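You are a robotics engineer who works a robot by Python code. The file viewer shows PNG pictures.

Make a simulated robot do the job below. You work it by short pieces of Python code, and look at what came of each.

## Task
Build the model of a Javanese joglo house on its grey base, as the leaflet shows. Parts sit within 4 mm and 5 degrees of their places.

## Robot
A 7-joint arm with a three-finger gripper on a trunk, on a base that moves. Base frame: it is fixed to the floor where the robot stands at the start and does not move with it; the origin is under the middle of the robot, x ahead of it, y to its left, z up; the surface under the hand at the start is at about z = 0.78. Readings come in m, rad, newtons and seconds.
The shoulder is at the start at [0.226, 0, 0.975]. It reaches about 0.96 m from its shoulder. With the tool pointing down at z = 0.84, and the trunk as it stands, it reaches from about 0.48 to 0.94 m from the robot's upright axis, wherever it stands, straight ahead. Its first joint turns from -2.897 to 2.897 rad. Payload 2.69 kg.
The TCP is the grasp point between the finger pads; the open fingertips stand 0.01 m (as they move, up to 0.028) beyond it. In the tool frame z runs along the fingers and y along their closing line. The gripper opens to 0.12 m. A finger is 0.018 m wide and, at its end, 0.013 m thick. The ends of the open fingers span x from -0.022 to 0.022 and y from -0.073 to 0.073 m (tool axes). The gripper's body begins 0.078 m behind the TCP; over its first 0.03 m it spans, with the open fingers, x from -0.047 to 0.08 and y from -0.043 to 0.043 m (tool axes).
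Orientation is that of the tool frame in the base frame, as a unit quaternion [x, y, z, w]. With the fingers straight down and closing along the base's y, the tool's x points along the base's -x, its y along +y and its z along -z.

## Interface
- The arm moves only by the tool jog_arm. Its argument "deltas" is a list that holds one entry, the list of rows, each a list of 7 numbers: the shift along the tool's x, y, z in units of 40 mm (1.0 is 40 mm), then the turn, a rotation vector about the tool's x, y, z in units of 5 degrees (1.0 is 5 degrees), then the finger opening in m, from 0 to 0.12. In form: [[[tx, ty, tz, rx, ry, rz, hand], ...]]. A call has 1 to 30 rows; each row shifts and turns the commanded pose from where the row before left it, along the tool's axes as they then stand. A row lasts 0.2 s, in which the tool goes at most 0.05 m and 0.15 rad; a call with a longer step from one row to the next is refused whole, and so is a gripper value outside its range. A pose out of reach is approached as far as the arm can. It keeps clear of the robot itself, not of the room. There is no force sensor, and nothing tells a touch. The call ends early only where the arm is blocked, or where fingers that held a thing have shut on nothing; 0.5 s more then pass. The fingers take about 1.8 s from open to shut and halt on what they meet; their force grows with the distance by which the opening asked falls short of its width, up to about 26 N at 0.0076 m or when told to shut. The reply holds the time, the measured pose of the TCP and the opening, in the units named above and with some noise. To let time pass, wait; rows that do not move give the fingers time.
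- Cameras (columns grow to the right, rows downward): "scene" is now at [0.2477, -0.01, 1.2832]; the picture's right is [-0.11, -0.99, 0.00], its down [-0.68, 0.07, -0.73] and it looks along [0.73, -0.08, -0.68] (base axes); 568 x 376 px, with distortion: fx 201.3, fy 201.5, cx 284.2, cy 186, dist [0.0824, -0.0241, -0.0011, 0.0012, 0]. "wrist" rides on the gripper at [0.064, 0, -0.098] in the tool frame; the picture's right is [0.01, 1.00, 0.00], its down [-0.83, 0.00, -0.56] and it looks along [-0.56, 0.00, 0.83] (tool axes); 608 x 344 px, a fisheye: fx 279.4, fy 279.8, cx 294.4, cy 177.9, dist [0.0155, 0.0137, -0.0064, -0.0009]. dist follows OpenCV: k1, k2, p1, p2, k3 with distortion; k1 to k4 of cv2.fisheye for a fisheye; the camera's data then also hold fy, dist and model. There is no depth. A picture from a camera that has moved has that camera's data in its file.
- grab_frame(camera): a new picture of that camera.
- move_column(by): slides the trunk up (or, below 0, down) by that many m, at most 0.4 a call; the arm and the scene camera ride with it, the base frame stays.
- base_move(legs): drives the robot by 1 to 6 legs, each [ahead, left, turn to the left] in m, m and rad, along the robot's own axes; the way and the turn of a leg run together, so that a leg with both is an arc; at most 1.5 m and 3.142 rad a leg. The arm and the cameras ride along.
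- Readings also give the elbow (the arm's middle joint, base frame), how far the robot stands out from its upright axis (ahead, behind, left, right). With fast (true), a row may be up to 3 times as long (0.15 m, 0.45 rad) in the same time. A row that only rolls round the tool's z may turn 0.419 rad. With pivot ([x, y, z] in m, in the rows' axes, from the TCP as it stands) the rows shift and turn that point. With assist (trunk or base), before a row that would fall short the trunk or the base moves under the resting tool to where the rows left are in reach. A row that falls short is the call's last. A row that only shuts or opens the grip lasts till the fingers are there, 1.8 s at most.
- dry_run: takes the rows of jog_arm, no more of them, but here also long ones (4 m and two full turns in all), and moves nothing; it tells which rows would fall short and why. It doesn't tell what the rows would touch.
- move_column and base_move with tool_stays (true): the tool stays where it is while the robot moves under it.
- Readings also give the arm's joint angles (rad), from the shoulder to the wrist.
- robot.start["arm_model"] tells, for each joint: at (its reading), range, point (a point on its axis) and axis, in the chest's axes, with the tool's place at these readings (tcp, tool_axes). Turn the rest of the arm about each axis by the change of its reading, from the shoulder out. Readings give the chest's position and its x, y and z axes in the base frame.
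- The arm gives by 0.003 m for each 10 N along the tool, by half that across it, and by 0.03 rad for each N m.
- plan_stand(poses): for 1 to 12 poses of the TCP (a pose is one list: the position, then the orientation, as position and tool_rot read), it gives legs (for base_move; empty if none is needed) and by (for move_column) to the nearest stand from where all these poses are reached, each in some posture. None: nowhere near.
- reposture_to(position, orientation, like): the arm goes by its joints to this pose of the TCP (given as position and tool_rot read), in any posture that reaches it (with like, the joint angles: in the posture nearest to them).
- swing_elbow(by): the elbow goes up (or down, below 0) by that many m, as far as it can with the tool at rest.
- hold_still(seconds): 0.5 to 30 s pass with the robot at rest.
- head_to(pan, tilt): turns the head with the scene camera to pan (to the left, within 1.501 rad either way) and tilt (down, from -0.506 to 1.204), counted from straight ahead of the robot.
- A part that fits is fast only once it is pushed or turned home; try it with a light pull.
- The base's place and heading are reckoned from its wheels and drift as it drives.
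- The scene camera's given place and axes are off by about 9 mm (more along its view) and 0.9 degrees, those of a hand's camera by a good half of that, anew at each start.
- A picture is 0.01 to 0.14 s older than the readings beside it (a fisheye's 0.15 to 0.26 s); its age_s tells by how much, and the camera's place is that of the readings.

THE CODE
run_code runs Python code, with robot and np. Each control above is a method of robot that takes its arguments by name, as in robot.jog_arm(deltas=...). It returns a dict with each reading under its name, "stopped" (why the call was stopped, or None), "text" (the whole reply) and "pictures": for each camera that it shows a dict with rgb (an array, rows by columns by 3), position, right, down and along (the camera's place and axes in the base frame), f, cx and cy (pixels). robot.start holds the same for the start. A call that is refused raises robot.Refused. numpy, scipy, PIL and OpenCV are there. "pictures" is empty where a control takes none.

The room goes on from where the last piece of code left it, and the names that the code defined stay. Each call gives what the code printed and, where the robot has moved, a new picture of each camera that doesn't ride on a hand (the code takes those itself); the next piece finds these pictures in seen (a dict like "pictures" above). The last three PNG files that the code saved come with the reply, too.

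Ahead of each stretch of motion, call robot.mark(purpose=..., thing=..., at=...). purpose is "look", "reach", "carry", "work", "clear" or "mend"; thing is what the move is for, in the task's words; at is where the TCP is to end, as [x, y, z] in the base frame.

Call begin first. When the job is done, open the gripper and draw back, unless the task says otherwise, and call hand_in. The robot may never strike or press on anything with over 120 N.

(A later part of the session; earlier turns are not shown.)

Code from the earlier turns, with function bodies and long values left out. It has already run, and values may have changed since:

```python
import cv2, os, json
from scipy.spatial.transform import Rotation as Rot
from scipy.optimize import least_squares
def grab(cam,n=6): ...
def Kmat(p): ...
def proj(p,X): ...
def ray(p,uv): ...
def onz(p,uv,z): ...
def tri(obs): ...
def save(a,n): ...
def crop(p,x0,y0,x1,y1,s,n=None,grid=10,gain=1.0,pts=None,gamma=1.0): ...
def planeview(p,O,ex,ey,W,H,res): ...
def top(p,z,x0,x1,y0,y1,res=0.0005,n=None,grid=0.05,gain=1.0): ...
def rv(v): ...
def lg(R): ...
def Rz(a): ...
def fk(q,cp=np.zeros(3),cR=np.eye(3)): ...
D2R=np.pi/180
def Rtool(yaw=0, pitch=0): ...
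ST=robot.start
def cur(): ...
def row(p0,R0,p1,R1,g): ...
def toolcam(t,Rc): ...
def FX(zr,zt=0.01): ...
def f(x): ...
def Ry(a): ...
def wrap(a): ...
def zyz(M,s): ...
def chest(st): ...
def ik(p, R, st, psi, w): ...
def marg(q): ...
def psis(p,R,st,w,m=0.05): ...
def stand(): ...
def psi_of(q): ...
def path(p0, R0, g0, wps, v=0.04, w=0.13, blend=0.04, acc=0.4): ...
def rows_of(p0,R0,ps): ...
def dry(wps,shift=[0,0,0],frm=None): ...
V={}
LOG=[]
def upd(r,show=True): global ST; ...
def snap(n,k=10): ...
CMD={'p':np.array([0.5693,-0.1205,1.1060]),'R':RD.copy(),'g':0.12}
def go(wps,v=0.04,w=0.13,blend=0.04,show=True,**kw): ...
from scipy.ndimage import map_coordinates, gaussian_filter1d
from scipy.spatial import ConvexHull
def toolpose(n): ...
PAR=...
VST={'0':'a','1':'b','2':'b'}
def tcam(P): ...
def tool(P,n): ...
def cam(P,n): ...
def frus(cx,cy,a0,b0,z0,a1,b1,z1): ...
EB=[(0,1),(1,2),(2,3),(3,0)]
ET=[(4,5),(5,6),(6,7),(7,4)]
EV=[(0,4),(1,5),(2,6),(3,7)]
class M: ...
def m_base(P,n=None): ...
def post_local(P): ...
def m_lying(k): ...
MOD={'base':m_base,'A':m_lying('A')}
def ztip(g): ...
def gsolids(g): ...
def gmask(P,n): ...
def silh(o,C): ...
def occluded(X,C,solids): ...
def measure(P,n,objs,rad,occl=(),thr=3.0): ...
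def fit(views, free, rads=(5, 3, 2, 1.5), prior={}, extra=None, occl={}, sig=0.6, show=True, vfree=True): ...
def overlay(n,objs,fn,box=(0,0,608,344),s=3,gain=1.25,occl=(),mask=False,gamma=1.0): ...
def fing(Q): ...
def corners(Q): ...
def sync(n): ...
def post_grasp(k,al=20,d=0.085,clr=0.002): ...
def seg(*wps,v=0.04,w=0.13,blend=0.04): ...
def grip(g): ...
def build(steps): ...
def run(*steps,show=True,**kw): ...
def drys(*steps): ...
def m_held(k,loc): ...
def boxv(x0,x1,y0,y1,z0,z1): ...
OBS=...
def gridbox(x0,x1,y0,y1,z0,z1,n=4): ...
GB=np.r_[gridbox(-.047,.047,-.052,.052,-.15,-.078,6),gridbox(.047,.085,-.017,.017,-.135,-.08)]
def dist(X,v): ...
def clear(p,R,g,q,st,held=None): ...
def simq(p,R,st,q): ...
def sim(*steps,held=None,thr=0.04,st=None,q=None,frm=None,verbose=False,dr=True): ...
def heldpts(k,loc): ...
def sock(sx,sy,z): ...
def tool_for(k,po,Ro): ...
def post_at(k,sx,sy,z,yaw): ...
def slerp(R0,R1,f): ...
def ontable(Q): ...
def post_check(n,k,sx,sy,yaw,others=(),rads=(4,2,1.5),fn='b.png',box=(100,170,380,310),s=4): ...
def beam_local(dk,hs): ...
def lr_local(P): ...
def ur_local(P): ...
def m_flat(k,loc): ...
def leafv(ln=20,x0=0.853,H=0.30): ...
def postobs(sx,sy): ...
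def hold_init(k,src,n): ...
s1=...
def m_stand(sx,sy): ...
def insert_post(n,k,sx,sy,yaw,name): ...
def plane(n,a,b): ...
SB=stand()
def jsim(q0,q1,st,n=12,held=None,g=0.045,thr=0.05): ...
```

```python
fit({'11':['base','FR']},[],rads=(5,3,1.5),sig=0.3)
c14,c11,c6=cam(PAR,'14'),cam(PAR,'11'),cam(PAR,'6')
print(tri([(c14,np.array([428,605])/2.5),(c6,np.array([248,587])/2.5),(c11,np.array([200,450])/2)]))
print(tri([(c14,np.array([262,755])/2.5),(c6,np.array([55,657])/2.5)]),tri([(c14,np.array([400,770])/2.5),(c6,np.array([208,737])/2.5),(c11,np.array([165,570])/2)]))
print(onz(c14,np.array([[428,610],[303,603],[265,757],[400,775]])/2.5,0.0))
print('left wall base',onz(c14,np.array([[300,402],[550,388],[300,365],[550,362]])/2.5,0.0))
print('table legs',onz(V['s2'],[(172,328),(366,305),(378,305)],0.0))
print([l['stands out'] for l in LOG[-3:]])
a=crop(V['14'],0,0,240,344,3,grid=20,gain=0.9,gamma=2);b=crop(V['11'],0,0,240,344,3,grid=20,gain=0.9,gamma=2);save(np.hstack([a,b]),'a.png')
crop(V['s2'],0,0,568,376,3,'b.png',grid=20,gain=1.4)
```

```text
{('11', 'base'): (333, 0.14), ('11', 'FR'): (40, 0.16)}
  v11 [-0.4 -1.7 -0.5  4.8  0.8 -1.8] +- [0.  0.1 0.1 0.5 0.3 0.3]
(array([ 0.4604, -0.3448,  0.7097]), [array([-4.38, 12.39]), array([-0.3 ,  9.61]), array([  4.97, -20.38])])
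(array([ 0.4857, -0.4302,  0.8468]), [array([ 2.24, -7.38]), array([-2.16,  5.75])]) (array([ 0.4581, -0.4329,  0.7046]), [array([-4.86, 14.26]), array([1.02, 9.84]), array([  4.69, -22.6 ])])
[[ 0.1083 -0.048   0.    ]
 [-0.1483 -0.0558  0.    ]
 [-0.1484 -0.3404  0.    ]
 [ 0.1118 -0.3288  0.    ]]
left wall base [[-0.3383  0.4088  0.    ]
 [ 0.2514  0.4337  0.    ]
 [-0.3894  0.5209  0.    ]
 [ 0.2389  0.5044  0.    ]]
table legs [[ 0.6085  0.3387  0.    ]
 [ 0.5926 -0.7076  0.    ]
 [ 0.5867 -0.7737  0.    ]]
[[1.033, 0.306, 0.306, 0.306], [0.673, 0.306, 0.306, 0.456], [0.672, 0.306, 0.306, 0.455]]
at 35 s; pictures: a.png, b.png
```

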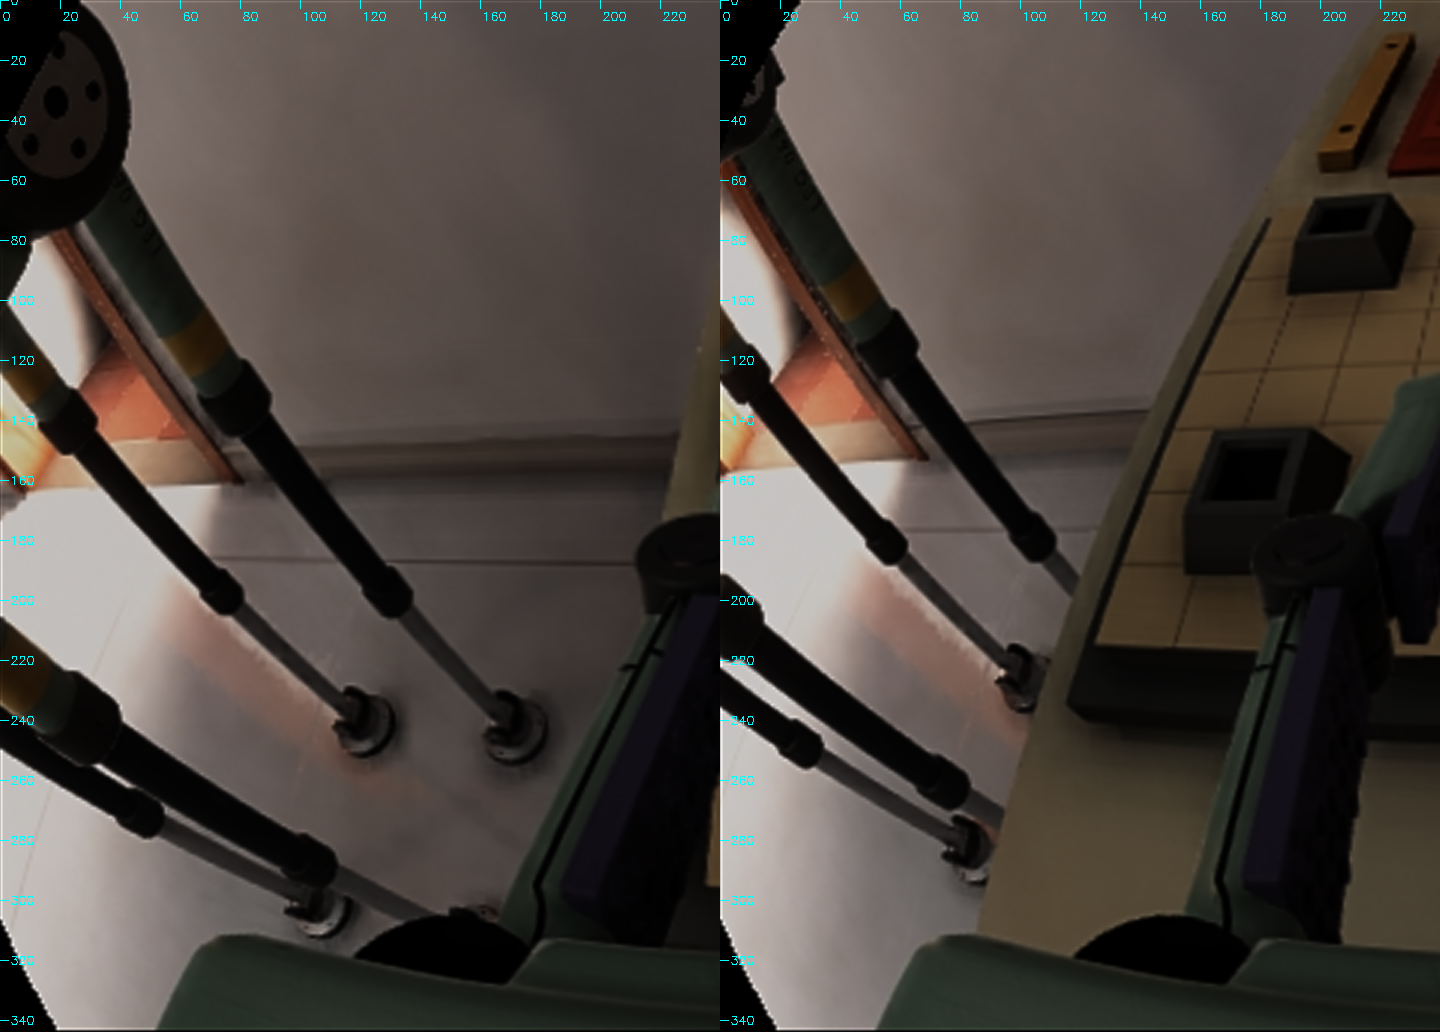

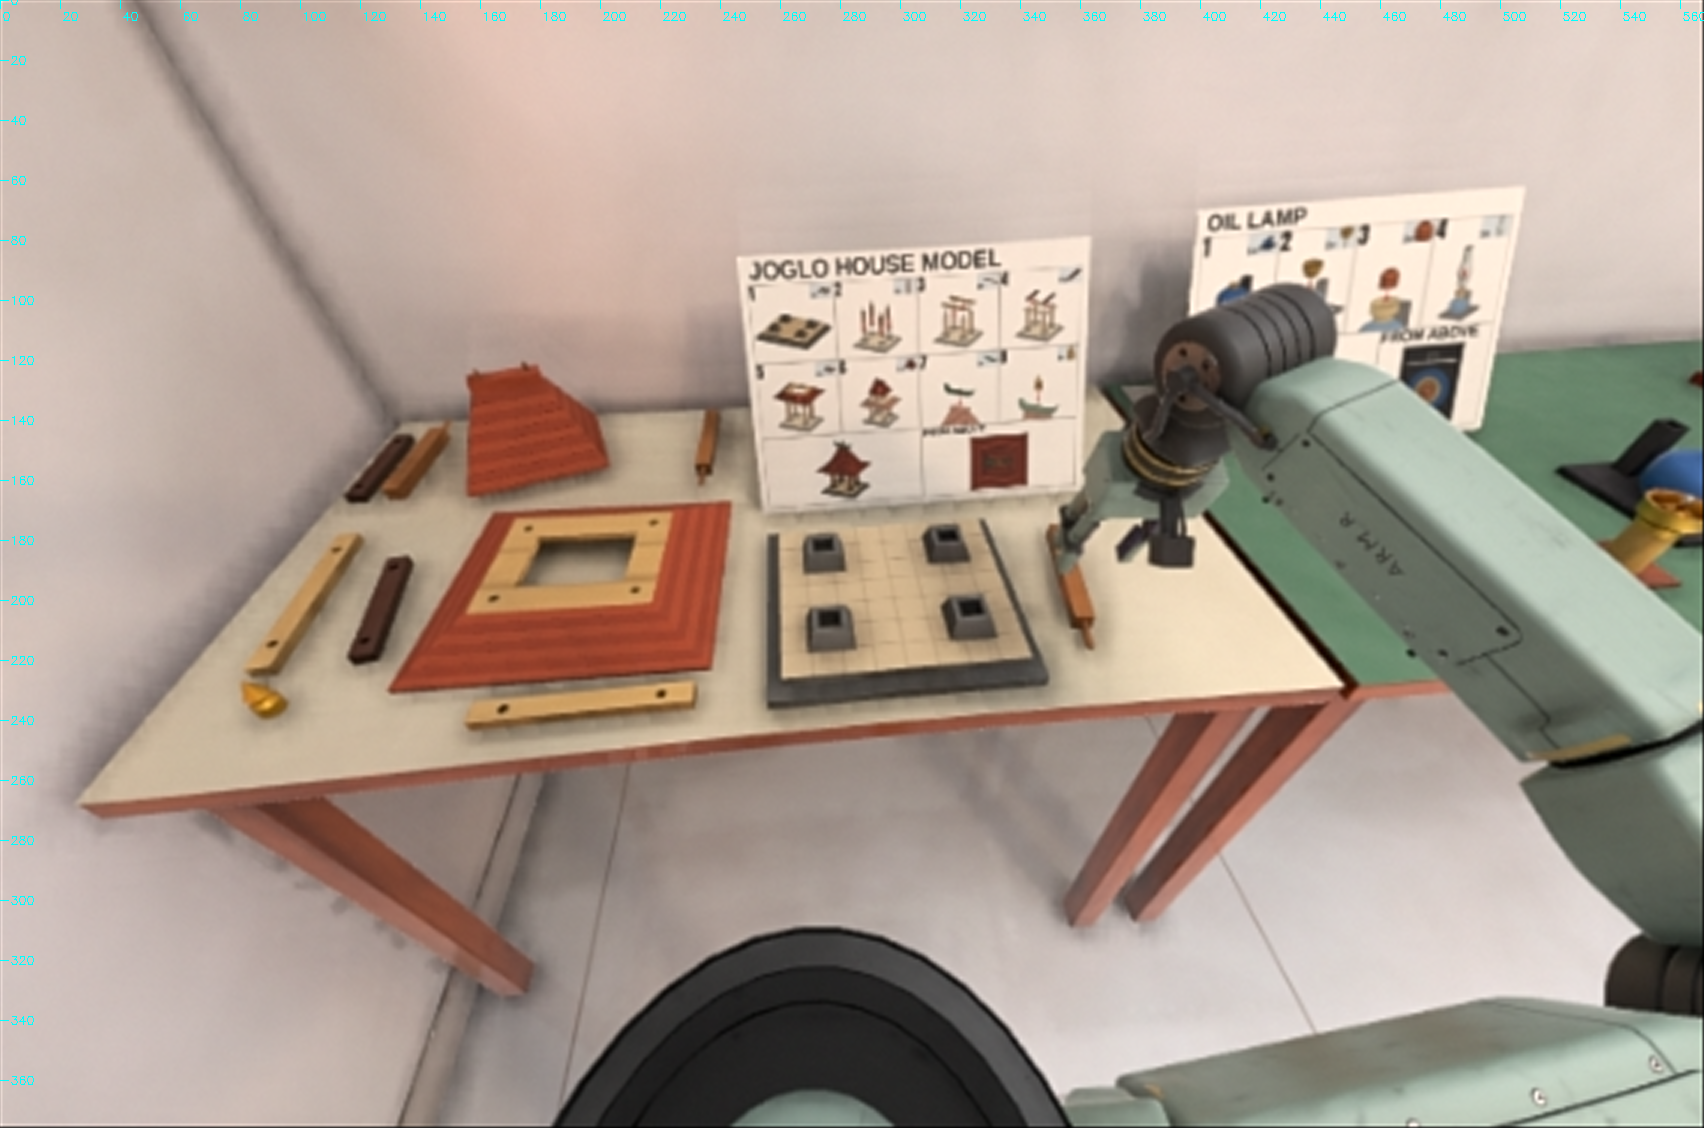

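```python
def qt(R): return Rot.from_matrix(R).as_quat().tolist()
PAR['D']=np.array([1.094,-0.3687,np.pi/2+1.8*D2R]);MOD['D']=m_lying('D')
MOD['leaf']=lambda P,n=None: dict(S=[OBS['leaf'],OBS['sup']])
fit({'12':['D'],'13':['D'],'0':['D']},['D'],rads=(4,2,1.5),occl={n:['leaf'] for n in['12','13','0']},vfree=False)
for p,R in [post_grasp('D',30,0.125),post_grasp('C',15,0.08),([1.1,0,0.81],Rtool(180,-20)),([1.12,-0.05,0.81],Rtool(0,0)),([0.3,0.38,0.95],Rtool(0,0)),([0.95,0.38,0.95],Rtool(90,-10))]:
    print(p,robot.plan_stand(poses=[list(map(float,p))+qt(R)])['text'].replace('\n',' '))
for al in(25,30,35):
  p,R=post_grasp('D',al,0.125)
  for st in [[.22,.07,20*D2R,.975],[.25,.07,30*D2R,.975],[.265,.07,35*D2R,.975],[.28,.07,40*D2R,.975]]:
    o=[]
    for ps in(50,90):
        q=ik(p,R,st,ps,1)
        if q is not None: cl=clear(p,R,0.04,q,st);o.append((round(q[3],2),[int(1000*min(cl[k,'leaf'],cl[k,'sup'])) for k in('fore','wrist','body','fing')]))
    print(al,st[:2],o)
```

```text
{('12', 'D'): (55, 0.38), ('13', 'D'): (57, 0.5), ('0', 'D'): (27, 0.39)}
  D [1092.3 -368.2 1579.3] +- [0.5 0.3 4.2]
[ 1.0911 -0.2274  0.8159] legs: [[0.3, 0.0, 0.0]] by: 0.0
[1.0251 0.3243 0.8134] legs: [[0.375, 0.225, 0.0]] by: 0.0
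[1.1, 0, 0.81] legs: [[0.225, 0.15, 0.0]] by: 0.0
[1.12, -0.05, 0.81] legs: [[0.375, 0.0, 0.0]] by: 0.0
[0.3, 0.38, 0.95] legs: [[0.0, 0.075, 0.0]] by: 0.0
[0.95, 0.38, 0.95] legs: [[0.375, 0.225, 0.0]] by: 0.0
25 [0.22, 0.07] [(np.float64(0.48), [-21, 28, 30, 19]), (np.float64(0.48), [-22, 28, 30, 19])]
25 [0.25, 0.07] [(np.float64(0.42), [-20, 28, 30, 19]), (np.float64(0.42), [-18, 28, 30, 19])]
25 [0.265, 0.07] [(np.float64(0.31), [-18, 28, 30, 19]), (np.float64(0.31), [-17, 28, 30, 19])]
25 [0.28, 0.07] []
30 [0.22, 0.07] [(np.float64(0.62), [-9, 33, 32, 19]), (np.float64(0.62), [-12, 33, 32, 19])]
30 [0.25, 0.07] [(np.float64(0.6), [-6, 33, 32, 19]), (np.float64(0.6), [-9, 33, 32, 19])]
30 [0.265, 0.07] [(np.float64(0.55), [-4, 33, 32, 19]), (np.float64(0.55), [-6, 33, 32, 19])]
30 [0.28, 0.07] [(np.float64(0.48), [-2, 33, 32, 19]), (np.float64(0.48), [-4, 33, 32, 19])]
35 [0.22, 0.07] [(np.float64(0.72), [6, 38, 32, 19]), (np.float64(0.72), [5, 38, 32, 19])]
35 [0.25, 0.07] [(np.float64(0.71), [6, 38, 32, 19]), (np.float64(0.71), [7, 38, 32, 19])]
35 [0.265, 0.07] [(np.float64(0.68), [6, 38, 32, 19]), (np.float64(0.68), [8, 38, 32, 19])]
35 [0.28, 0.07] [(np.float64(0.63), [7, 38, 32, 19]), (np.float64(0.63), [8, 38, 32, 19])]
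at 35 s; pictures: scene
```

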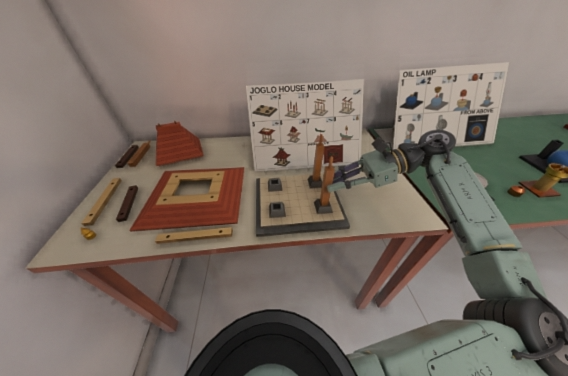

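```python
_H={}
def dist(X,v):
    key=v.tobytes()
    if key not in _H:
        h=ConvexHull(v);T=v[h.simplices];_H[key]=(h.equations,T)
    E,T=_H[key];d=X@E[:,:3].T+E[:,3];m=d.max(1)
    if m.min()>0.08 or m.min()<=0: return m
    best=np.full(len(X),9.);ins=[]
    for i in range(3):
        a=T[:,i];e=T[:,(i+1)%3]-a;r=X[:,None]-a;t=np.clip((r*e).sum(2)/(e*e).sum(1),0,1)
        best=np.minimum(best,np.linalg.norm(r-t[...,None]*e,axis=2).min(1));ins.append((r*np.cross(E[:,:3],e)).sum(2))
    ins=np.array(ins);ok=(ins>=0).all(0)|(ins<=0).all(0)
    return np.minimum(best,np.where(ok,np.abs(d),9).min(1))
for al in(25,30,35):
  p,R=post_grasp('D',al,0.125)
  for st in [[.22,.07,0,.975],[.22,.07,20*D2R,.975],[.25,.07,30*D2R,.975],[.265,.07,35*D2R,.975],[.28,.07,40*D2R,.975],[.33,.07,50*D2R,.975]]:
    o=[]
    for ps in(50,90,130):
        q=ik(p,R,st,ps,1)
        if q is not None: cl=clear(p,R,0.04,q,st);o.append((float(round(q[3],2)),[int(1000*min(cl[k,'leaf'],cl[k,'sup'])) for k in('fore','wrist','body','fing')]))
    print(al,st[:2],o)
```

```text
25 [0.22, 0.07] [(0.92, [-37, 36, 33, 19]), (0.92, [-47, 36, 33, 19]), (0.92, [-39, 36, 33, 19])]
25 [0.22, 0.07] [(0.48, [-18, 36, 33, 19]), (0.48, [-19, 36, 33, 19]), (0.48, [-15, 36, 33, 19])]
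25 [0.25, 0.07] [(0.42, [-12, 36, 33, 19]), (0.42, [-13, 36, 33, 19]), (0.42, [-10, 36, 33, 19])]
25 [0.265, 0.07] [(0.31, [-7, 36, 33, 19]), (0.31, [-7, 36, 33, 19]), (0.31, [-6, 36, 33, 19])]
25 [0.28, 0.07] []
25 [0.33, 0.07] [(0.33, [-2, 36, 33, 19]), (0.33, [-3, 36, 33, 19]), (0.33, [-1, 36, 33, 19])]
30 [0.22, 0.07] [(0.97, [-21, 43, 36, 19]), (0.97, [-30, 43, 36, 19]), (0.97, [-24, 43, 36, 19])]
30 [0.22, 0.07] [(0.62, [-2, 43, 36, 19]), (0.62, [-4, 43, 36, 19]), (0.62, [0, 43, 36, 19])]
30 [0.25, 0.07] [(0.6, [1, 43, 36, 19]), (0.6, [0, 43, 36, 19]), (0.6, [4, 43, 36, 19])]
30 [0.265, 0.07] [(0.55, [4, 43, 36, 19]), (0.55, [3, 43, 36, 19]), (0.55, [7, 43, 36, 19])]
30 [0.28, 0.07] [(0.48, [8, 43, 36, 19]), (0.48, [7, 43, 36, 19]), (0.48, [10, 43, 36, 19])]
30 [0.33, 0.07] [(0.58, [9, 43, 36, 19]), (0.58, [7, 43, 36, 19]), (0.58, [11, 43, 36, 19])]
35 [0.22, 0.07] [(1.02, [-5, 38, 37, 19]), (1.02, [-17, 38, 37, 19]), (1.02, [-9, 38, 37, 19])]
35 [0.22, 0.07] [(0.72, [13, 38, 37, 19]), (0.72, [9, 38, 37, 19]), (0.72, [15, 38, 37, 19])]
35 [0.25, 0.07] [(0.71, [17, 38, 37, 19]), (0.71, [14, 38, 37, 19]), (0.71, [20, 38, 37, 19])]
35 [0.265, 0.07] [(0.68, [20, 38, 37, 19]), (0.68, [18, 38, 37, 19]), (0.68, [23, 38, 37, 19])]
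35 [0.28, 0.07] [(0.63, [23, 38, 37, 19]), (0.63, [21, 38, 37, 19]), (0.63, [26, 38, 37, 19])]
35 [0.33, 0.07] [(0.71, [24, 38, 37, 19]), (0.71, [21, 38, 37, 19]), (0.71, [28, 38, 37, 19])]
at 35 s; pictures: none, as the robot has not moved
```

```python
def leg_to(a,b):
    th=b[2]-a[2];d=(Rz(-a[2])@[b[0]-a[0],b[1]-a[1],0])[:2]
    if abs(th)>1e-6: d=np.linalg.solve(np.array([[np.sin(th),np.cos(th)-1],[1-np.cos(th),np.sin(th)]])/th,d)
    return [float(d[0]),float(d[1]),float(th)]
def bsim(q,st,legs,held=None,g=0.045,thr=0.06):
    st=list(st);mn={};i=0
    for l in legs:
        for k in range(10):
            st[2]+=l[2]/20;d=Rz(st[2])@[l[0]/10,l[1]/10,0];st[0]+=d[0];st[1]+=d[1];st[2]+=l[2]/20;i+=1
            p,R,_,_=fk(q,*chest(st))
            for kk,dd in clear(p,R,g,q,st,held).items():
                if dd<thr: mn.setdefault(kk,[]).append((i,int(round(dd*1000))))
    print('base end',np.round(st,3),'tcp',p);[print('  ',k,v) for k,v in mn.items()];return p,R,st
p0=CMD['p']-[0,0,0.002];R0=CMD['R']
s1=seg((p0,None,None));s2=grip(0.045);s3=seg((p0+[0,-0.06,0.018],None,None),([0.56,-0.55,1.06],Rtool(-118,-15),None),blend=0.04)
q=sim(s1,s2,s3)
SD=[0.262,0.07,35*D2R,0.975];mid=[0.07,0.0,15*D2R];st=stand();st[2]=0;legs=[leg_to(st,SD)];print(legs)
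p,R,st2=bsim(q,st,legs)
pg,Rg=post_grasp('D',34,0.125);ph=pg-Rg[:,2]*0.04
s4=seg(([1.08,-0.04,0.93],slerp(R,Rg,0.9),None),(ph,Rg,None),(pg,Rg,None))
sim(s4,st=st2,q=q,frm=(p,R,0.045))
```

```text
rows 13 end q [ 1.7   1.97 -1.18  1.4  -0.95  1.89 -1.13] psi 91 margin (np.float64(0.11), 12)
   ('fing', 'NR') [(1, -1), (2, 12), (3, 27)]
(14, 'every row is in reach')
[[0.33580553362675897, 0.17769913800153792, 0.6108652381980153]]
base end [0.262 0.07  0.611 0.975] tcp [0.9242 0.1045 1.0601]
   ('fing', 'NR') [(2, 56), (3, 54)]
   ('fing', 'FR') [(3, 39), (4, 45)]
rows 14 end q [ 1.33  1.73 -1.91  0.62 -1.8   1.44 -1.66] psi 69 margin (np.float64(0.11), 2)
   ('body', 'leaf') [(11, 38)]
   ('fing', 'table') [(12, 37), (13, 15), (14, 2)]
   ('fore', 'leaf') [(12, 35), (13, 21), (14, 16)]
   ('fing', 'sup') [(12, 32), (13, 22), (14, 18)]
   ('wrist', 'leaf') [(14, 37)]
   ('body', 'sup') [(14, 37)]
at 35 s; pictures: scene
```

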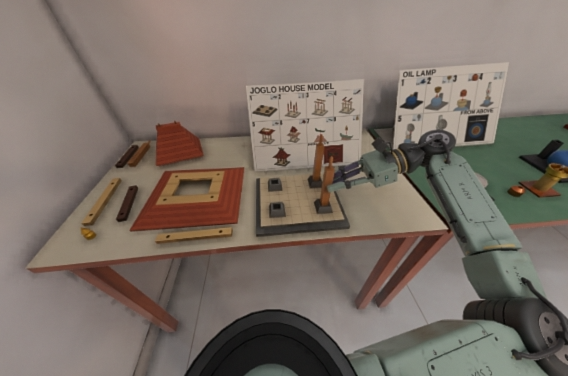

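```python
s3=seg((p0+[0,-0.06,0.018],None,None),([0.56,-0.58,1.06],Rtool(-120,-12),None),blend=0.04)
print(drys(s1,s2,s3))
robot.mark(purpose='clear',thing='second post',at=[0.56,-0.58,1.06])
run(s1,s2,s3);snap('16');VST['16']='b'
bsim(np.array(ST['joint angles']),st,legs)
fit({'16':['base','FR','NR']},[],rads=(5,3,1.5),sig=0.3)
overlay('16',['base','FR','NR'],'a.png',s=2.5)
```

```text
(14, 'every row is in reach')
stopped None | t 38.4 p [ 0.5599 -0.578   1.0623] g 0.0451 q [ 1.653  1.957 -1.173  1.314 -1.049  1.953 -1.148] psi 94 elbow [0.2309, -0.5245, 1.1217] base [0.002, -0.1951, -0.003] chest [0.126, -0.1968, 0.9749] fk-p [ 0.2251 -0.6421 -0.3945] [ 0.1093  0.0934 -0.0476]
 rows 14 err mm [-0.1  2.   2.3] deg [-0.15 -0.01 -0.18]
base end [0.262 0.07  0.611 0.975] tcp [0.9407 0.0813 1.0624]
   ('fing', 'FR') [(3, 48), (4, 40)]
   ('upper', 'NR') [(6, 56)]
Traceback (most recent call last):
  File "code39", line 7, in <module>
    fit({'16':['base','FR','NR']},[],rads=(5,3,1.5),sig=0.3)
    ~~~^^^^^^^^^^^^^^^^^^^^^^^^^^^^^^^^^^^^^^^^^^^^^^^^^^^^^
  File "code11", line 112, in fit
    x=np.concatenate([P[k] for k in free]);e,o=f(x);J=[f(x+1e-6*np.eye(len(x))[i]) for i in range(len(x))]
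                                               ~^^^
  File "code11", line 109, in f
    Q=unp(x);e=np.concatenate(list(fe(Q).values()));o=[(Q[k]-m)/s for k,(m,s) in prior.items() if k in free]
               ~~~~~~~~~~~~~~^^^^^^^^^^^^^^^^^^^^^^
ValueError: need at least one array to concatenate
at 38 s; pictures: scene
```

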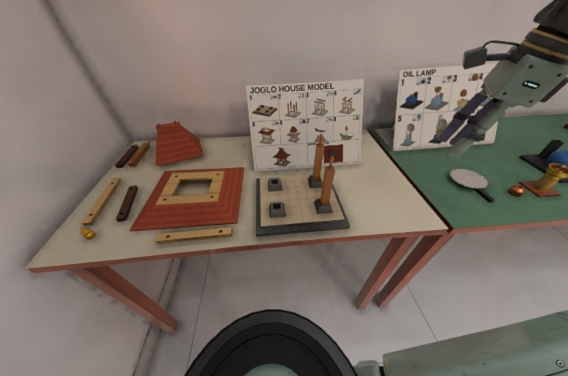

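```python
robot.mark(purpose='reach',thing='third post, behind the leaflet',at=pg.tolist())
r=upd(robot.base_move(legs=legs));print(r['text'])
STAND='c';PAR['stc']=np.zeros(3);snap('17');VST['17']='c'
overlay('17',['UR','LR','D','base'],'a.png',s=3,gain=1.4);crop(V['16'],0,0,608,344,2,'b.png',grid=0,gain=1.3)
```

```text
stopped None | t 41.8 p [0.9432 0.07   1.0614] g 0.0451 q [ 1.627  1.901 -1.103  1.316 -1.115  2.005 -1.117] psi 99 elbow [0.6493, -0.077, 1.1038] base [0.2666, 0.067, 0.595] chest [0.3702, 0.1398, 0.9742] fk-p [ 0.7855 -0.3384 -0.2946] [-0.0278 -0.0944  0.0897]
time: 41.8
position: [0.9432, 0.07, 1.0614]
tool_rot: [0.678, 0.728, 0.071, -0.077]
gripper_width: 0.0451
joint angles: [1.627, 1.901, -1.103, 1.316, -1.115, 2.005, -1.117]
elbow: [0.6493, -0.077, 1.1038]
trunk travel left (down, up): [-0.552, 0.061]
robot x, y, heading: [0.2666, 0.067, 0.595]
stands out: [0.606, 0.306, 0.306, 0.467]
chest position: [0.3702, 0.1398, 0.9742]
chest axes: [[0.828, 0.5608, 0.0001], [-0.5608, 0.828, 0.0], [-0.0001, 0.0, 1.0]]
head pan, tilt: [-0.11, 0.75]
at 42 s; pictures: scene, a.png, b.png
```

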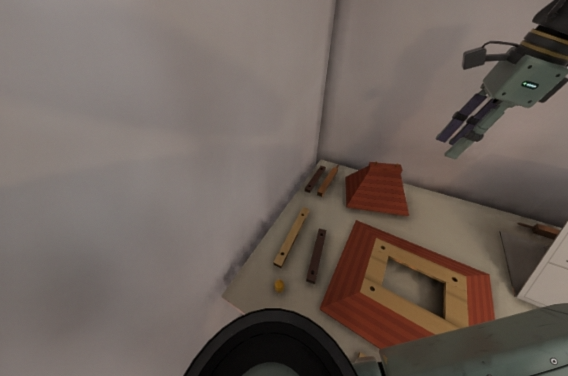

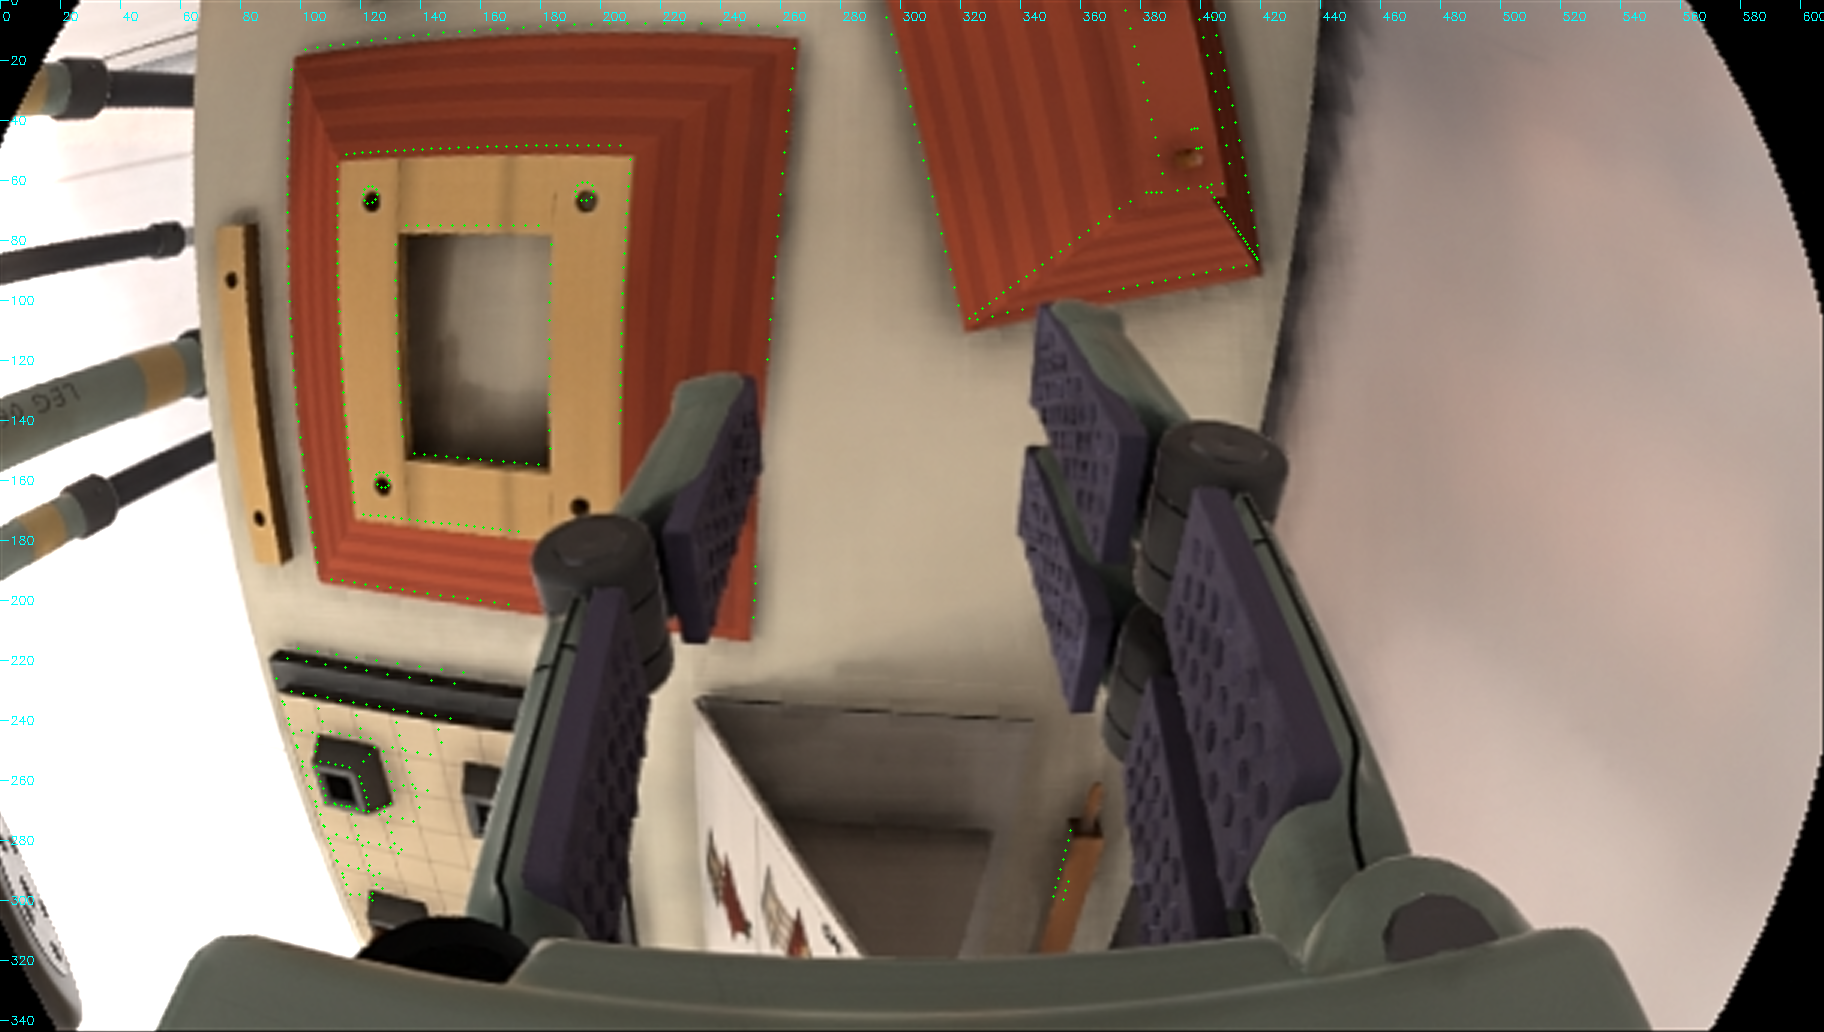

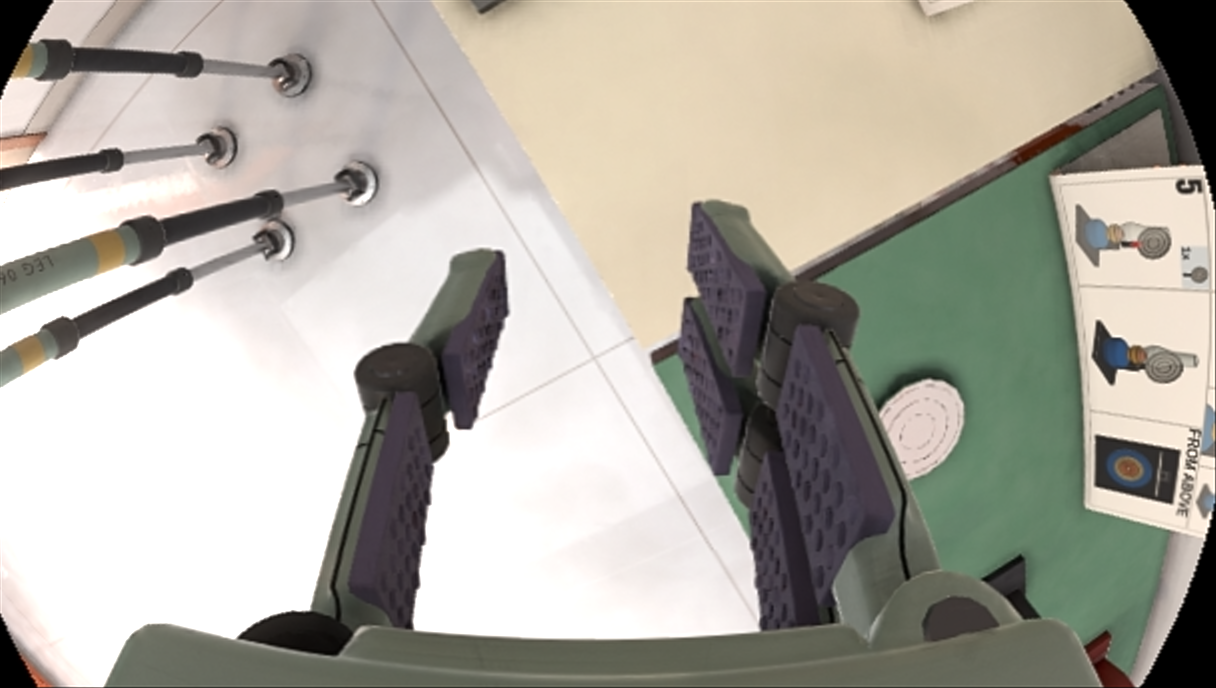

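```python
PAR['sc']=np.zeros(6)
def stcorr(P,k,p,R):
    s=P.get('st'+k,np.zeros(3));C=np.array([0.68,-0.29,0]);return Rz(s[2])@(np.array(p)-C)+C+[s[0],s[1],0],Rz(s[2])@R
def cam(P,n):
    if n[0]=='s':
        c=dict(V[n]);R=c['R'];c['position'],c['R']=stcorr(P,VST[n[1:]],c['position']+R@P['sc'][:3],R@rv(P['sc'][3:]));return c
    p,R=tool(P,n);c=tcam(P);c['position']=p+R@c['position'];c['R']=R@c['R'];c['rgb']=V[n]['rgb'];return c
_gm=gmask
def gmask(P,n):
    if n[0]!='s': return _gm(P,n)
    st=V[n]['st'];c=cam(P,n);m=np.zeros((376,568),np.uint8)
    cp,cR=stcorr(P,VST[n[1:]],st['chest position'],np.array(st['chest axes']).T);p,R,J,_=fk(np.array(st['joint angles']),cp,cR)
    sph=np.random.RandomState(0).randn(60,3);sph/=np.linalg.norm(sph,axis=1)[:,None]
    sets=[x+sph*0.055 for x in np.r_[np.linspace(J[1],J[3],14),np.linspace(J[3],J[5],14),np.linspace(J[5],p-R[:,2]*.15,4)]]+[J[0]+sph*.065,GB@R.T+p]+[v@R.T+p for v in gsolids(st['gripper_width'])]
    for X in sets:
        cc=(X-c['position'])@c['R'];X=X[cc[:,2]>0.55*np.hypot(cc[:,0],cc[:,1])]
        if len(X)>2: cv2.fillConvexPoly(m,cv2.convexHull(proj(c,X).round().astype(np.int32)),1)
    o=np.ones((376,608),np.uint8);o[:,:564]=m[:,:564];return o
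def stand():
    cp,cR=stcorr(PAR,STAND,ST['chest position'],np.array(ST['chest axes']).T);h=np.arctan2(cR[1,0],cR[0,0]);b=cp-Rz(h)@[0.1267,0,0];return [b[0],b[1],h,cp[2]]
fit({'17':['LR','L1','base']},['stc'],rads=(6,4,2,1.5),sig=0.3,prior={'stc':(np.zeros(3),np.array([.01,.01,.02]))})
def sc_pts(Q):
    S=MOD['LR'](Q)['S'][0];B=m_base(Q)['S'][1];X=np.r_[S[:4],B[4:]]
    U=np.array([(711,668),(730,502),(492,514),(388,690),(1031,661),(979,519),(778,533),(781,678)])/3
    return (proj(cam(Q,'s2'),X)-U).ravel()
s=least_squares(lambda x:np.r_[sc_pts({**PAR,'sc':x}),x/np.r_[[.01]*3,[.016]*3]],np.zeros(6));PAR['sc']=s.x;print(s.x,s.fun.round(1))
fit({'s2':['LR','L1','base','S1','S2','B','C','A'],'s0':['LR','L1','base','S1','S2','B','C'],'s17':['LR','S1','S2','C']},['sc'],rads=(3,2,1.5),vfree=False,sig=0.3)
def vline(n,uvs):
    c=cam(PAR,n);d=ray(c,uvs);return c['position'][:2],(d[:,1]/d[:,0])
L=[vline('s2',np.array([(160,40),(260,200),(350,350)])/3),vline('s17',[(333,20),(326,90),(320,145)])];print(L)
(a,m1),(b,m2)=[(p,m.mean()) for p,m in L];x=(b[1]-a[1]+m1*a[0]-m2*b[0])/(m1-m2);print('corner',x,a[1]+m1*(x-a[0]))
overlay('s17',['LR','S1','S2','C','UR','L2','D'],'a.png',box=(200,0,568,376),s=3.5,gain=1.7)
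```

```text
{('17', 'LR'): (273, 0.12), ('17', 'L1'): (103, 0.1), ('17', 'base'): (157, 0.13)}
  stc [2.3 2.2 9. ] +- [1.6 1.4 3. ]
  v17 [ 0.   0.  -0.4  3.6 -0.6  0.2] +- [1.2 1.2 0.2 0.4 0.7 2.9]
[ 0.0006  0.0095 -0.007  -0.0095 -0.0143 -0.0063] [ 0.2  0.4  0.6 -0.2  0.1 -0.9 -0.4  0.6  0.1 -0.7 -0.8  0.2  0.3  0.2  0.1  0.6  0.1  1.  -0.7 -0.6 -0.9 -0.4]
{('s2', 'LR'): (328, 0.14), ('s2', 'L1'): (103, 0.23), ('s2', 'base'): (455, 0.22), ('s2', 'S1'): (94, 0.3), ('s2', 'S2'): (96, 0.28), ('s2', 'B'): (80, 0.25), ('s2', 'C'): (79, 0.12), ('s2', 'A'): (61, 0.34), ('s0', 'LR'): (325, 0.12), ('s0', 'L1'): (96, 0.1), ('s0', 'base'): (141, 0.14), ('s0', 'S1'): (86, 0.2), ('s0', 'S2'): (97, 0.16), ('s0', 'B'): (82, 0.24), ('s0', 'C'): (80, 0.17), ('s17', 'LR'): (230, 0.16), ('s17', 'S1'): (104, 0.19), ('s17', 'S2'): (98, 0.23), ('s17', 'C'): (82, 0.2)}
  sc [  4.5  17.   -2.1  -0.6 -21.   -1.3] +- [0.2 0.2 0.1 0.3 0.2 0.1]
[(array([ 0.2341, -0.2103]), array([0.6886, 0.6829, 0.6859])), (array([0.4643, 0.1886]), array([0.3451, 0.3363, 0.33  ]))]
corner 1.1554174167641915 0.42157722275934995
at 42 s; pictures: a.png
```

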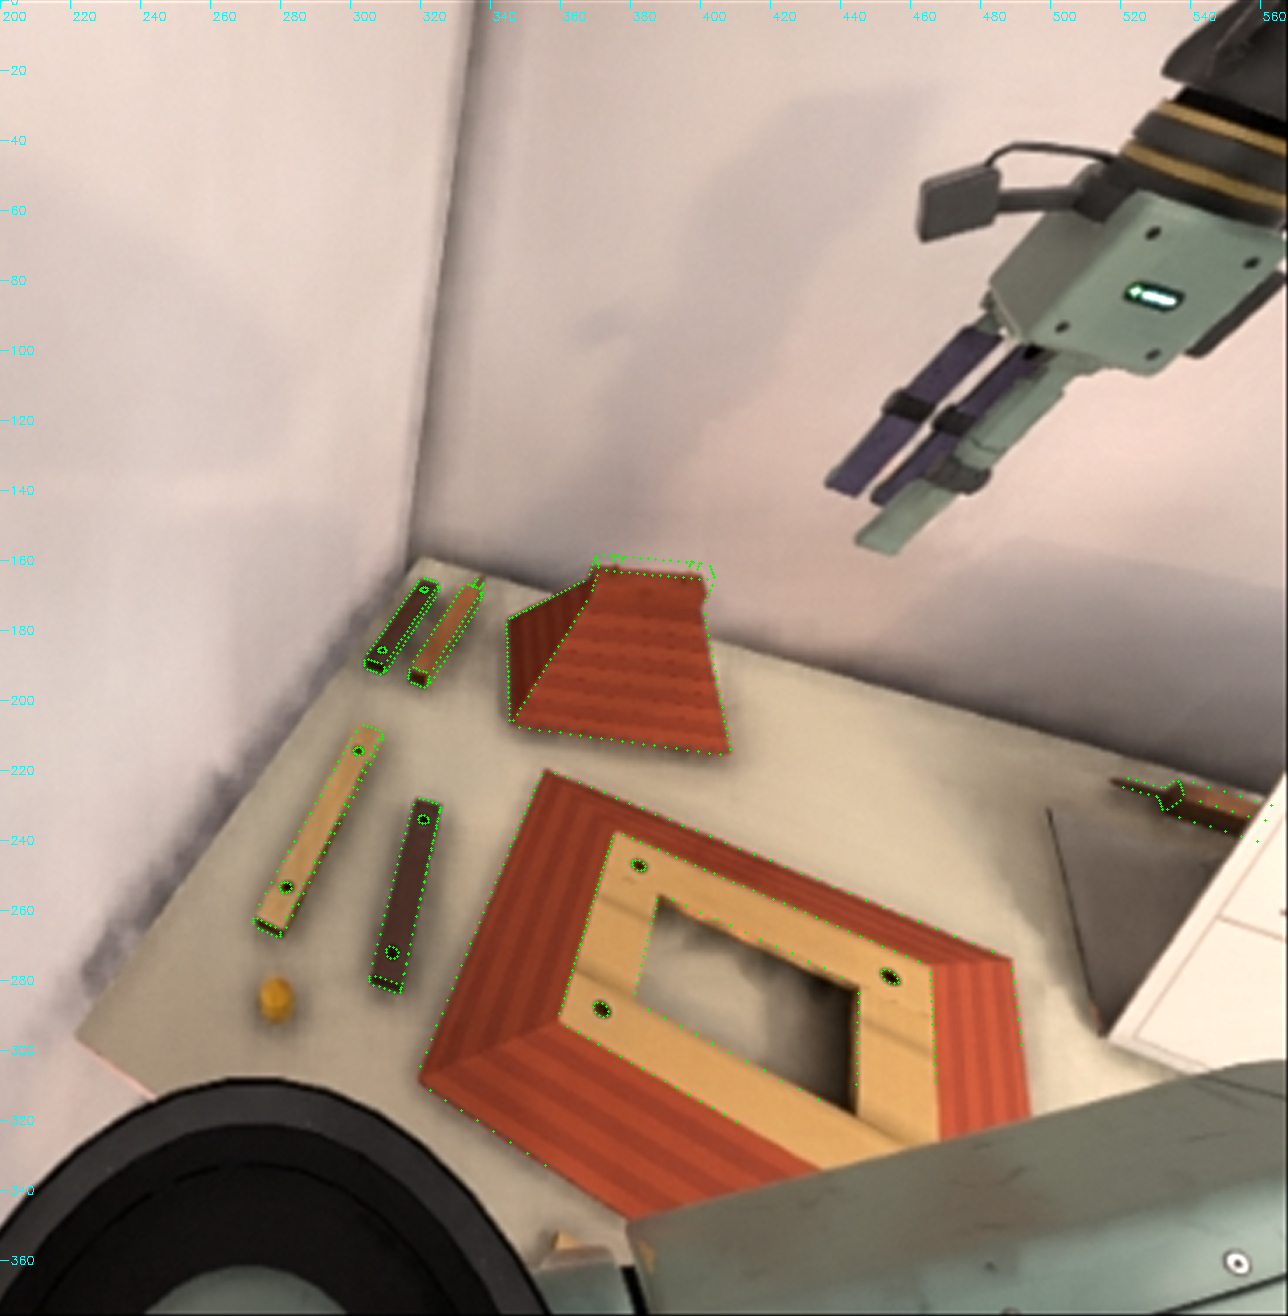

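```python
def ridge(n,a,b,k=12,rad=6):
    a=np.array(a,float);b=np.array(b,float);t=(b-a)/np.linalg.norm(b-a);nn=np.array([-t[1],t[0]]);s=np.arange(-rad,rad+.01,.25);out=[];g=V[n]['rgb'].mean(2)
    for f in np.linspace(0,1,k):
        pp=a+f*(b-a)+s[:,None,None]*nn+np.arange(-3,4)[None,:,None]*t;pr=gaussian_filter1d(map_coordinates(g,[pp[...,1],pp[...,0]],order=1).mean(1),4,order=2,mode='nearest');out.append(a+f*(b-a)+s[8+np.argmax(pr[8:-8])]*nn)
    return np.array(out)
A=[];bb=[]
for n,a,b in [('s2',(53,13),(117,117)),('s17',(333,20),(318,145)),('s0',(119,10),(152,78)),('s16',(53,13),(117,117))]:
    c=cam(PAR,n);d=ray(c,ridge(n,a,b));m=d[:,1]/d[:,0];print(n,c['position'],m);m=np.median(m);A.append([-m,1]);bb.append(c['position'][1]-m*c['position'][0])
print(np.linalg.lstsq(np.array(A),bb,rcond=None)[:2])
def wire(n,box,s,boxes,gain=1.5):
    a=crop(V['s'+n],*box,s,grid=0,gain=gain);c=cam(PAR,'s'+n);p,R=tool(PAR,n)
    for v,col in boxes:
        u=(proj(c,v@R.T+p)-box[:2])*s
        for i,j in EB+ET+EV: cv2.line(a,tuple(u[i].round().astype(int)),tuple(u[j].round().astype(int)),col,1)
    return a
bx=[(boxv(-.03,.03,-.043,.043,-.145,-.078),(0,255,0)),(boxv(.047,.08,-.015,.015,-.125,-.09),(255,255,0)),(boxv(-.045,.045,-.045,.045,-.28,-.19),(255,0,255))]
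save(np.hstack([wire('0',(120,0,270,150),5,bx),wire('17',(418,0,568,150),5,bx)]),'a.png')
save(np.hstack([wire('2',(340,80,460,200),6,bx),wire('14',(320,110,440,230),6,bx)]),'b.png')
c=cam(PAR,'17');print('back edge',onz(c,[(439.5,10),(430,90),(420,140)],0.779),c['position'])
```

```text
s2 [ 0.2341 -0.2103  1.2726] [0.689  0.6888 0.6889 0.6882 0.6887 0.6884 0.6893 0.6893 0.6894 0.6885 0.6887 0.689 ]
s17 [0.4643 0.1886 1.2724] [0.341  0.3406 0.3413 0.3409 0.3404 0.3412 0.3408 0.3404 0.34   0.3383 0.3408 0.3391]
s0 [ 0.2338 -0.0116  1.2722] [0.474  0.4738 0.4737 0.4735 0.4734 0.4734 0.4733 0.4733 0.4733 0.4723 0.4733 0.4734]
s16 [ 0.2342 -0.2104  1.2719] [0.689  0.6897 0.6889 0.6882 0.6887 0.6884 0.6893 0.6893 0.6895 0.6885 0.6888 0.6891]
(array([1.155 , 0.4241]), array([0.]))
back edge [[1.1383 0.2387 0.779 ]
 [1.1379 0.1153 0.779 ]
 [1.136  0.0375 0.779 ]] [0.938  0.1151 1.1711]
at 42 s; pictures: a.png, b.png
```

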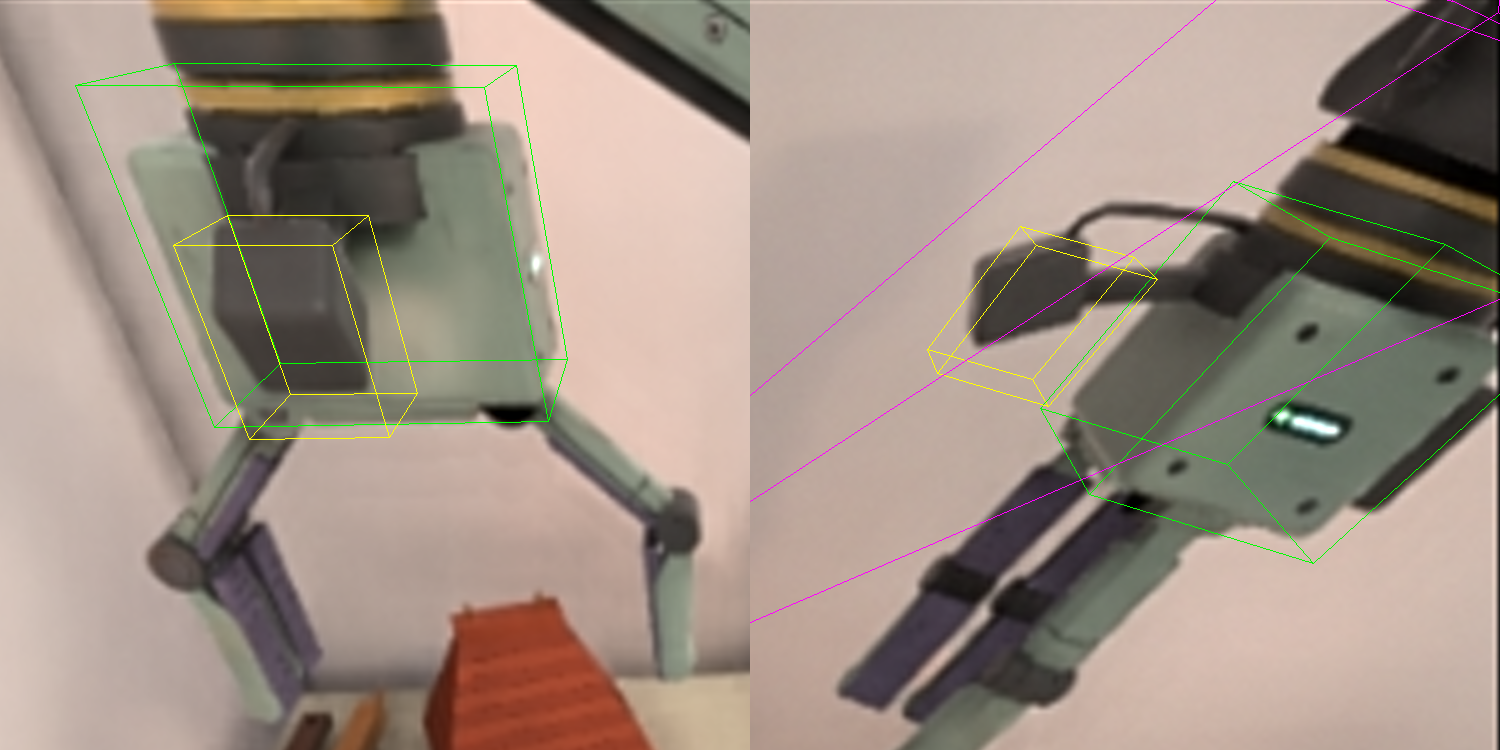

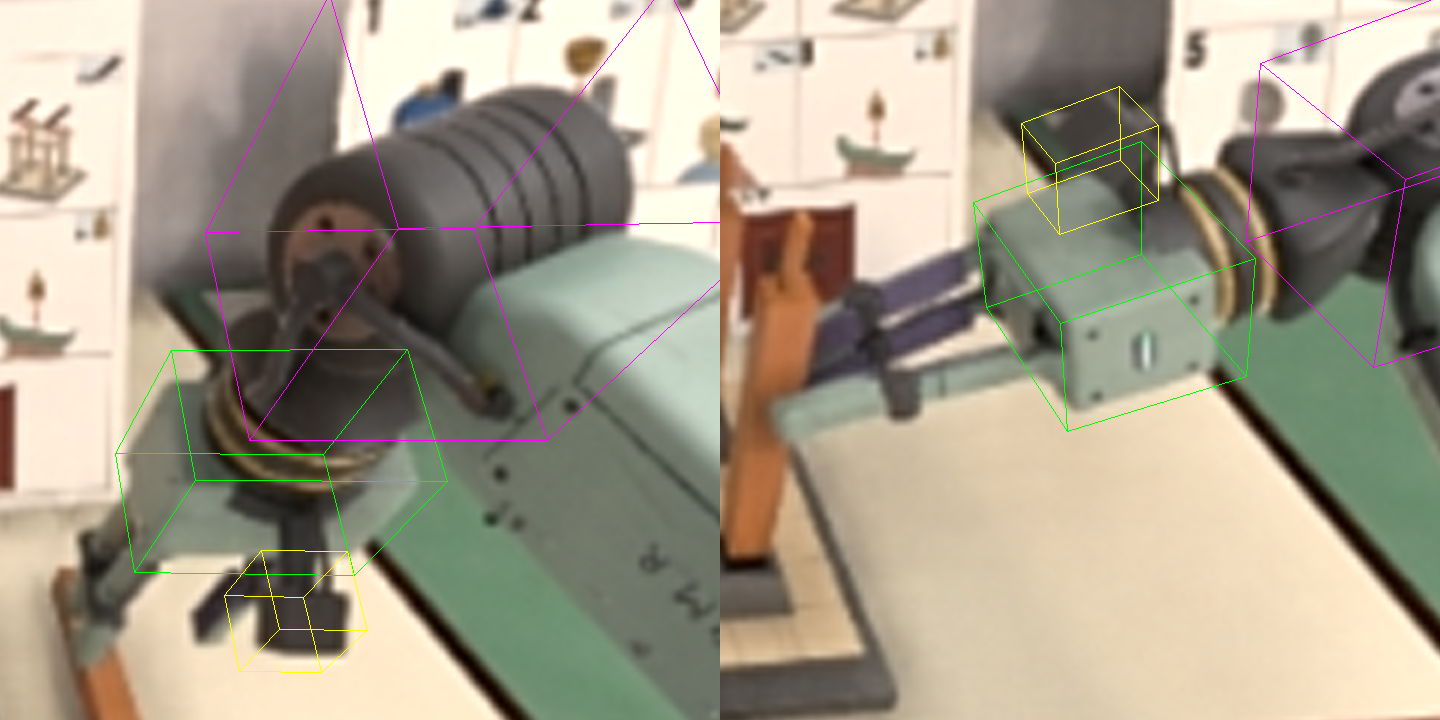

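```python
OBS['bwall']=boxv(1.155,1.3,-2,1,0,2);OBS['lwall']=boxv(-1,2,.422,.6,0,2)
GB=np.r_[gridbox(-.047,.035,-.044,.044,-.14,-.078,6),gridbox(.035,.081,-.015,.015,-.14,-.088)]
sync('17');CMD['g']=0.045;R0=CMD['R']
pg,Rg=post_grasp('D',34,0.125);ph=pg-Rg[:,2]*0.045
s4=seg(([1.06,-0.05,0.94],slerp(R0,Rg,0.85),None),(ph+[-0.002,0.04,0.025],Rg,None),(ph,Rg,None))
q=sim(s4,seg((pg,Rg,None)),verbose=True)
```

```text
1 [0.9508 0.0657 1.0523] [ 1.65  1.97 -1.21  1.31 -1.08  1.94 -1.18] 91
2 [0.9674 0.0481 1.0353] [ 1.62  1.97 -1.26  1.28 -1.18  1.94 -1.22] 89
3 [0.9881 0.0262 1.014 ] [ 1.58  1.98 -1.35  1.25 -1.28  1.91 -1.27] 85
4 [1.0087 0.0043 0.9928] [ 1.54  1.99 -1.44  1.22 -1.38  1.88 -1.3 ] 81
5 [ 1.0294 -0.0176  0.9715] [ 1.49  1.99 -1.54  1.19 -1.48  1.83 -1.33] 77
6 [ 1.0491 -0.0403  0.9505] [ 1.44  1.96 -1.61  1.15 -1.59  1.8  -1.35] 75
7 [ 1.0635 -0.0672  0.931 ] [ 1.41  1.94 -1.68  1.09 -1.67  1.76 -1.38] 73
8 [ 1.0727 -0.0982  0.9129] [ 1.41  1.9  -1.72  1.03 -1.73  1.72 -1.42] 73
9 [ 1.0811 -0.1299  0.8951] [ 1.39  1.86 -1.75  0.96 -1.79  1.67 -1.47] 73
10 [ 1.0881 -0.1615  0.8769] [ 1.38  1.82 -1.77  0.87 -1.84  1.62 -1.52] 73
11 [ 1.0903 -0.1868  0.8613] [ 1.37  1.79 -1.79  0.8  -1.85  1.57 -1.57] 73
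12 [ 1.0909 -0.1994  0.8535] [ 1.37  1.78 -1.8   0.76 -1.86  1.54 -1.6 ] 73
13 [ 1.0909 -0.2057  0.8441] [ 1.37  1.76 -1.81  0.74 -1.86  1.53 -1.61] 73
14 [ 1.091  -0.2183  0.8255] [ 1.36  1.73 -1.82  0.7  -1.87  1.49 -1.62] 73
15 [ 1.0911 -0.2246  0.8161] [ 1.36  1.72 -1.83  0.68 -1.87  1.47 -1.64] 73
rows 15 end q [ 1.36  1.72 -1.83  0.68 -1.87  1.47 -1.64] psi 73 margin (np.float64(0.07), 1)
   ('fore', 'bwall') [(7, 38), (8, 28), (9, 20), (10, 13), (11, 11), (12, 10), (13, 10), (14, 10), (15, 10)]
   ('body', 'bwall') [(8, 38), (9, 30), (10, 23), (11, 21), (12, 20), (13, 20), (14, 20), (15, 20)]
   ('fing', 'bwall') [(8, 39), (9, 31), (10, 24), (11, 22), (12, 21), (13, 21), (14, 21), (15, 21)]
   ('wrist', 'bwall') [(8, 38), (9, 30), (10, 23), (11, 20), (12, 20), (13, 20), (14, 20), (15, 20)]
   ('fore', 'leaf') [(11, 35), (12, 32), (13, 26), (14, 17), (15, 14)]
   ('fing', 'sup') [(11, 38), (12, 32), (13, 29), (14, 21), (15, 18)]
   ('fing', 'table') [(12, 40), (13, 30), (14, 12), (15, 2)]
   ('wrist', 'leaf') [(15, 37)]
(15, 'every row is in reach')
at 42 s; pictures: scene
```

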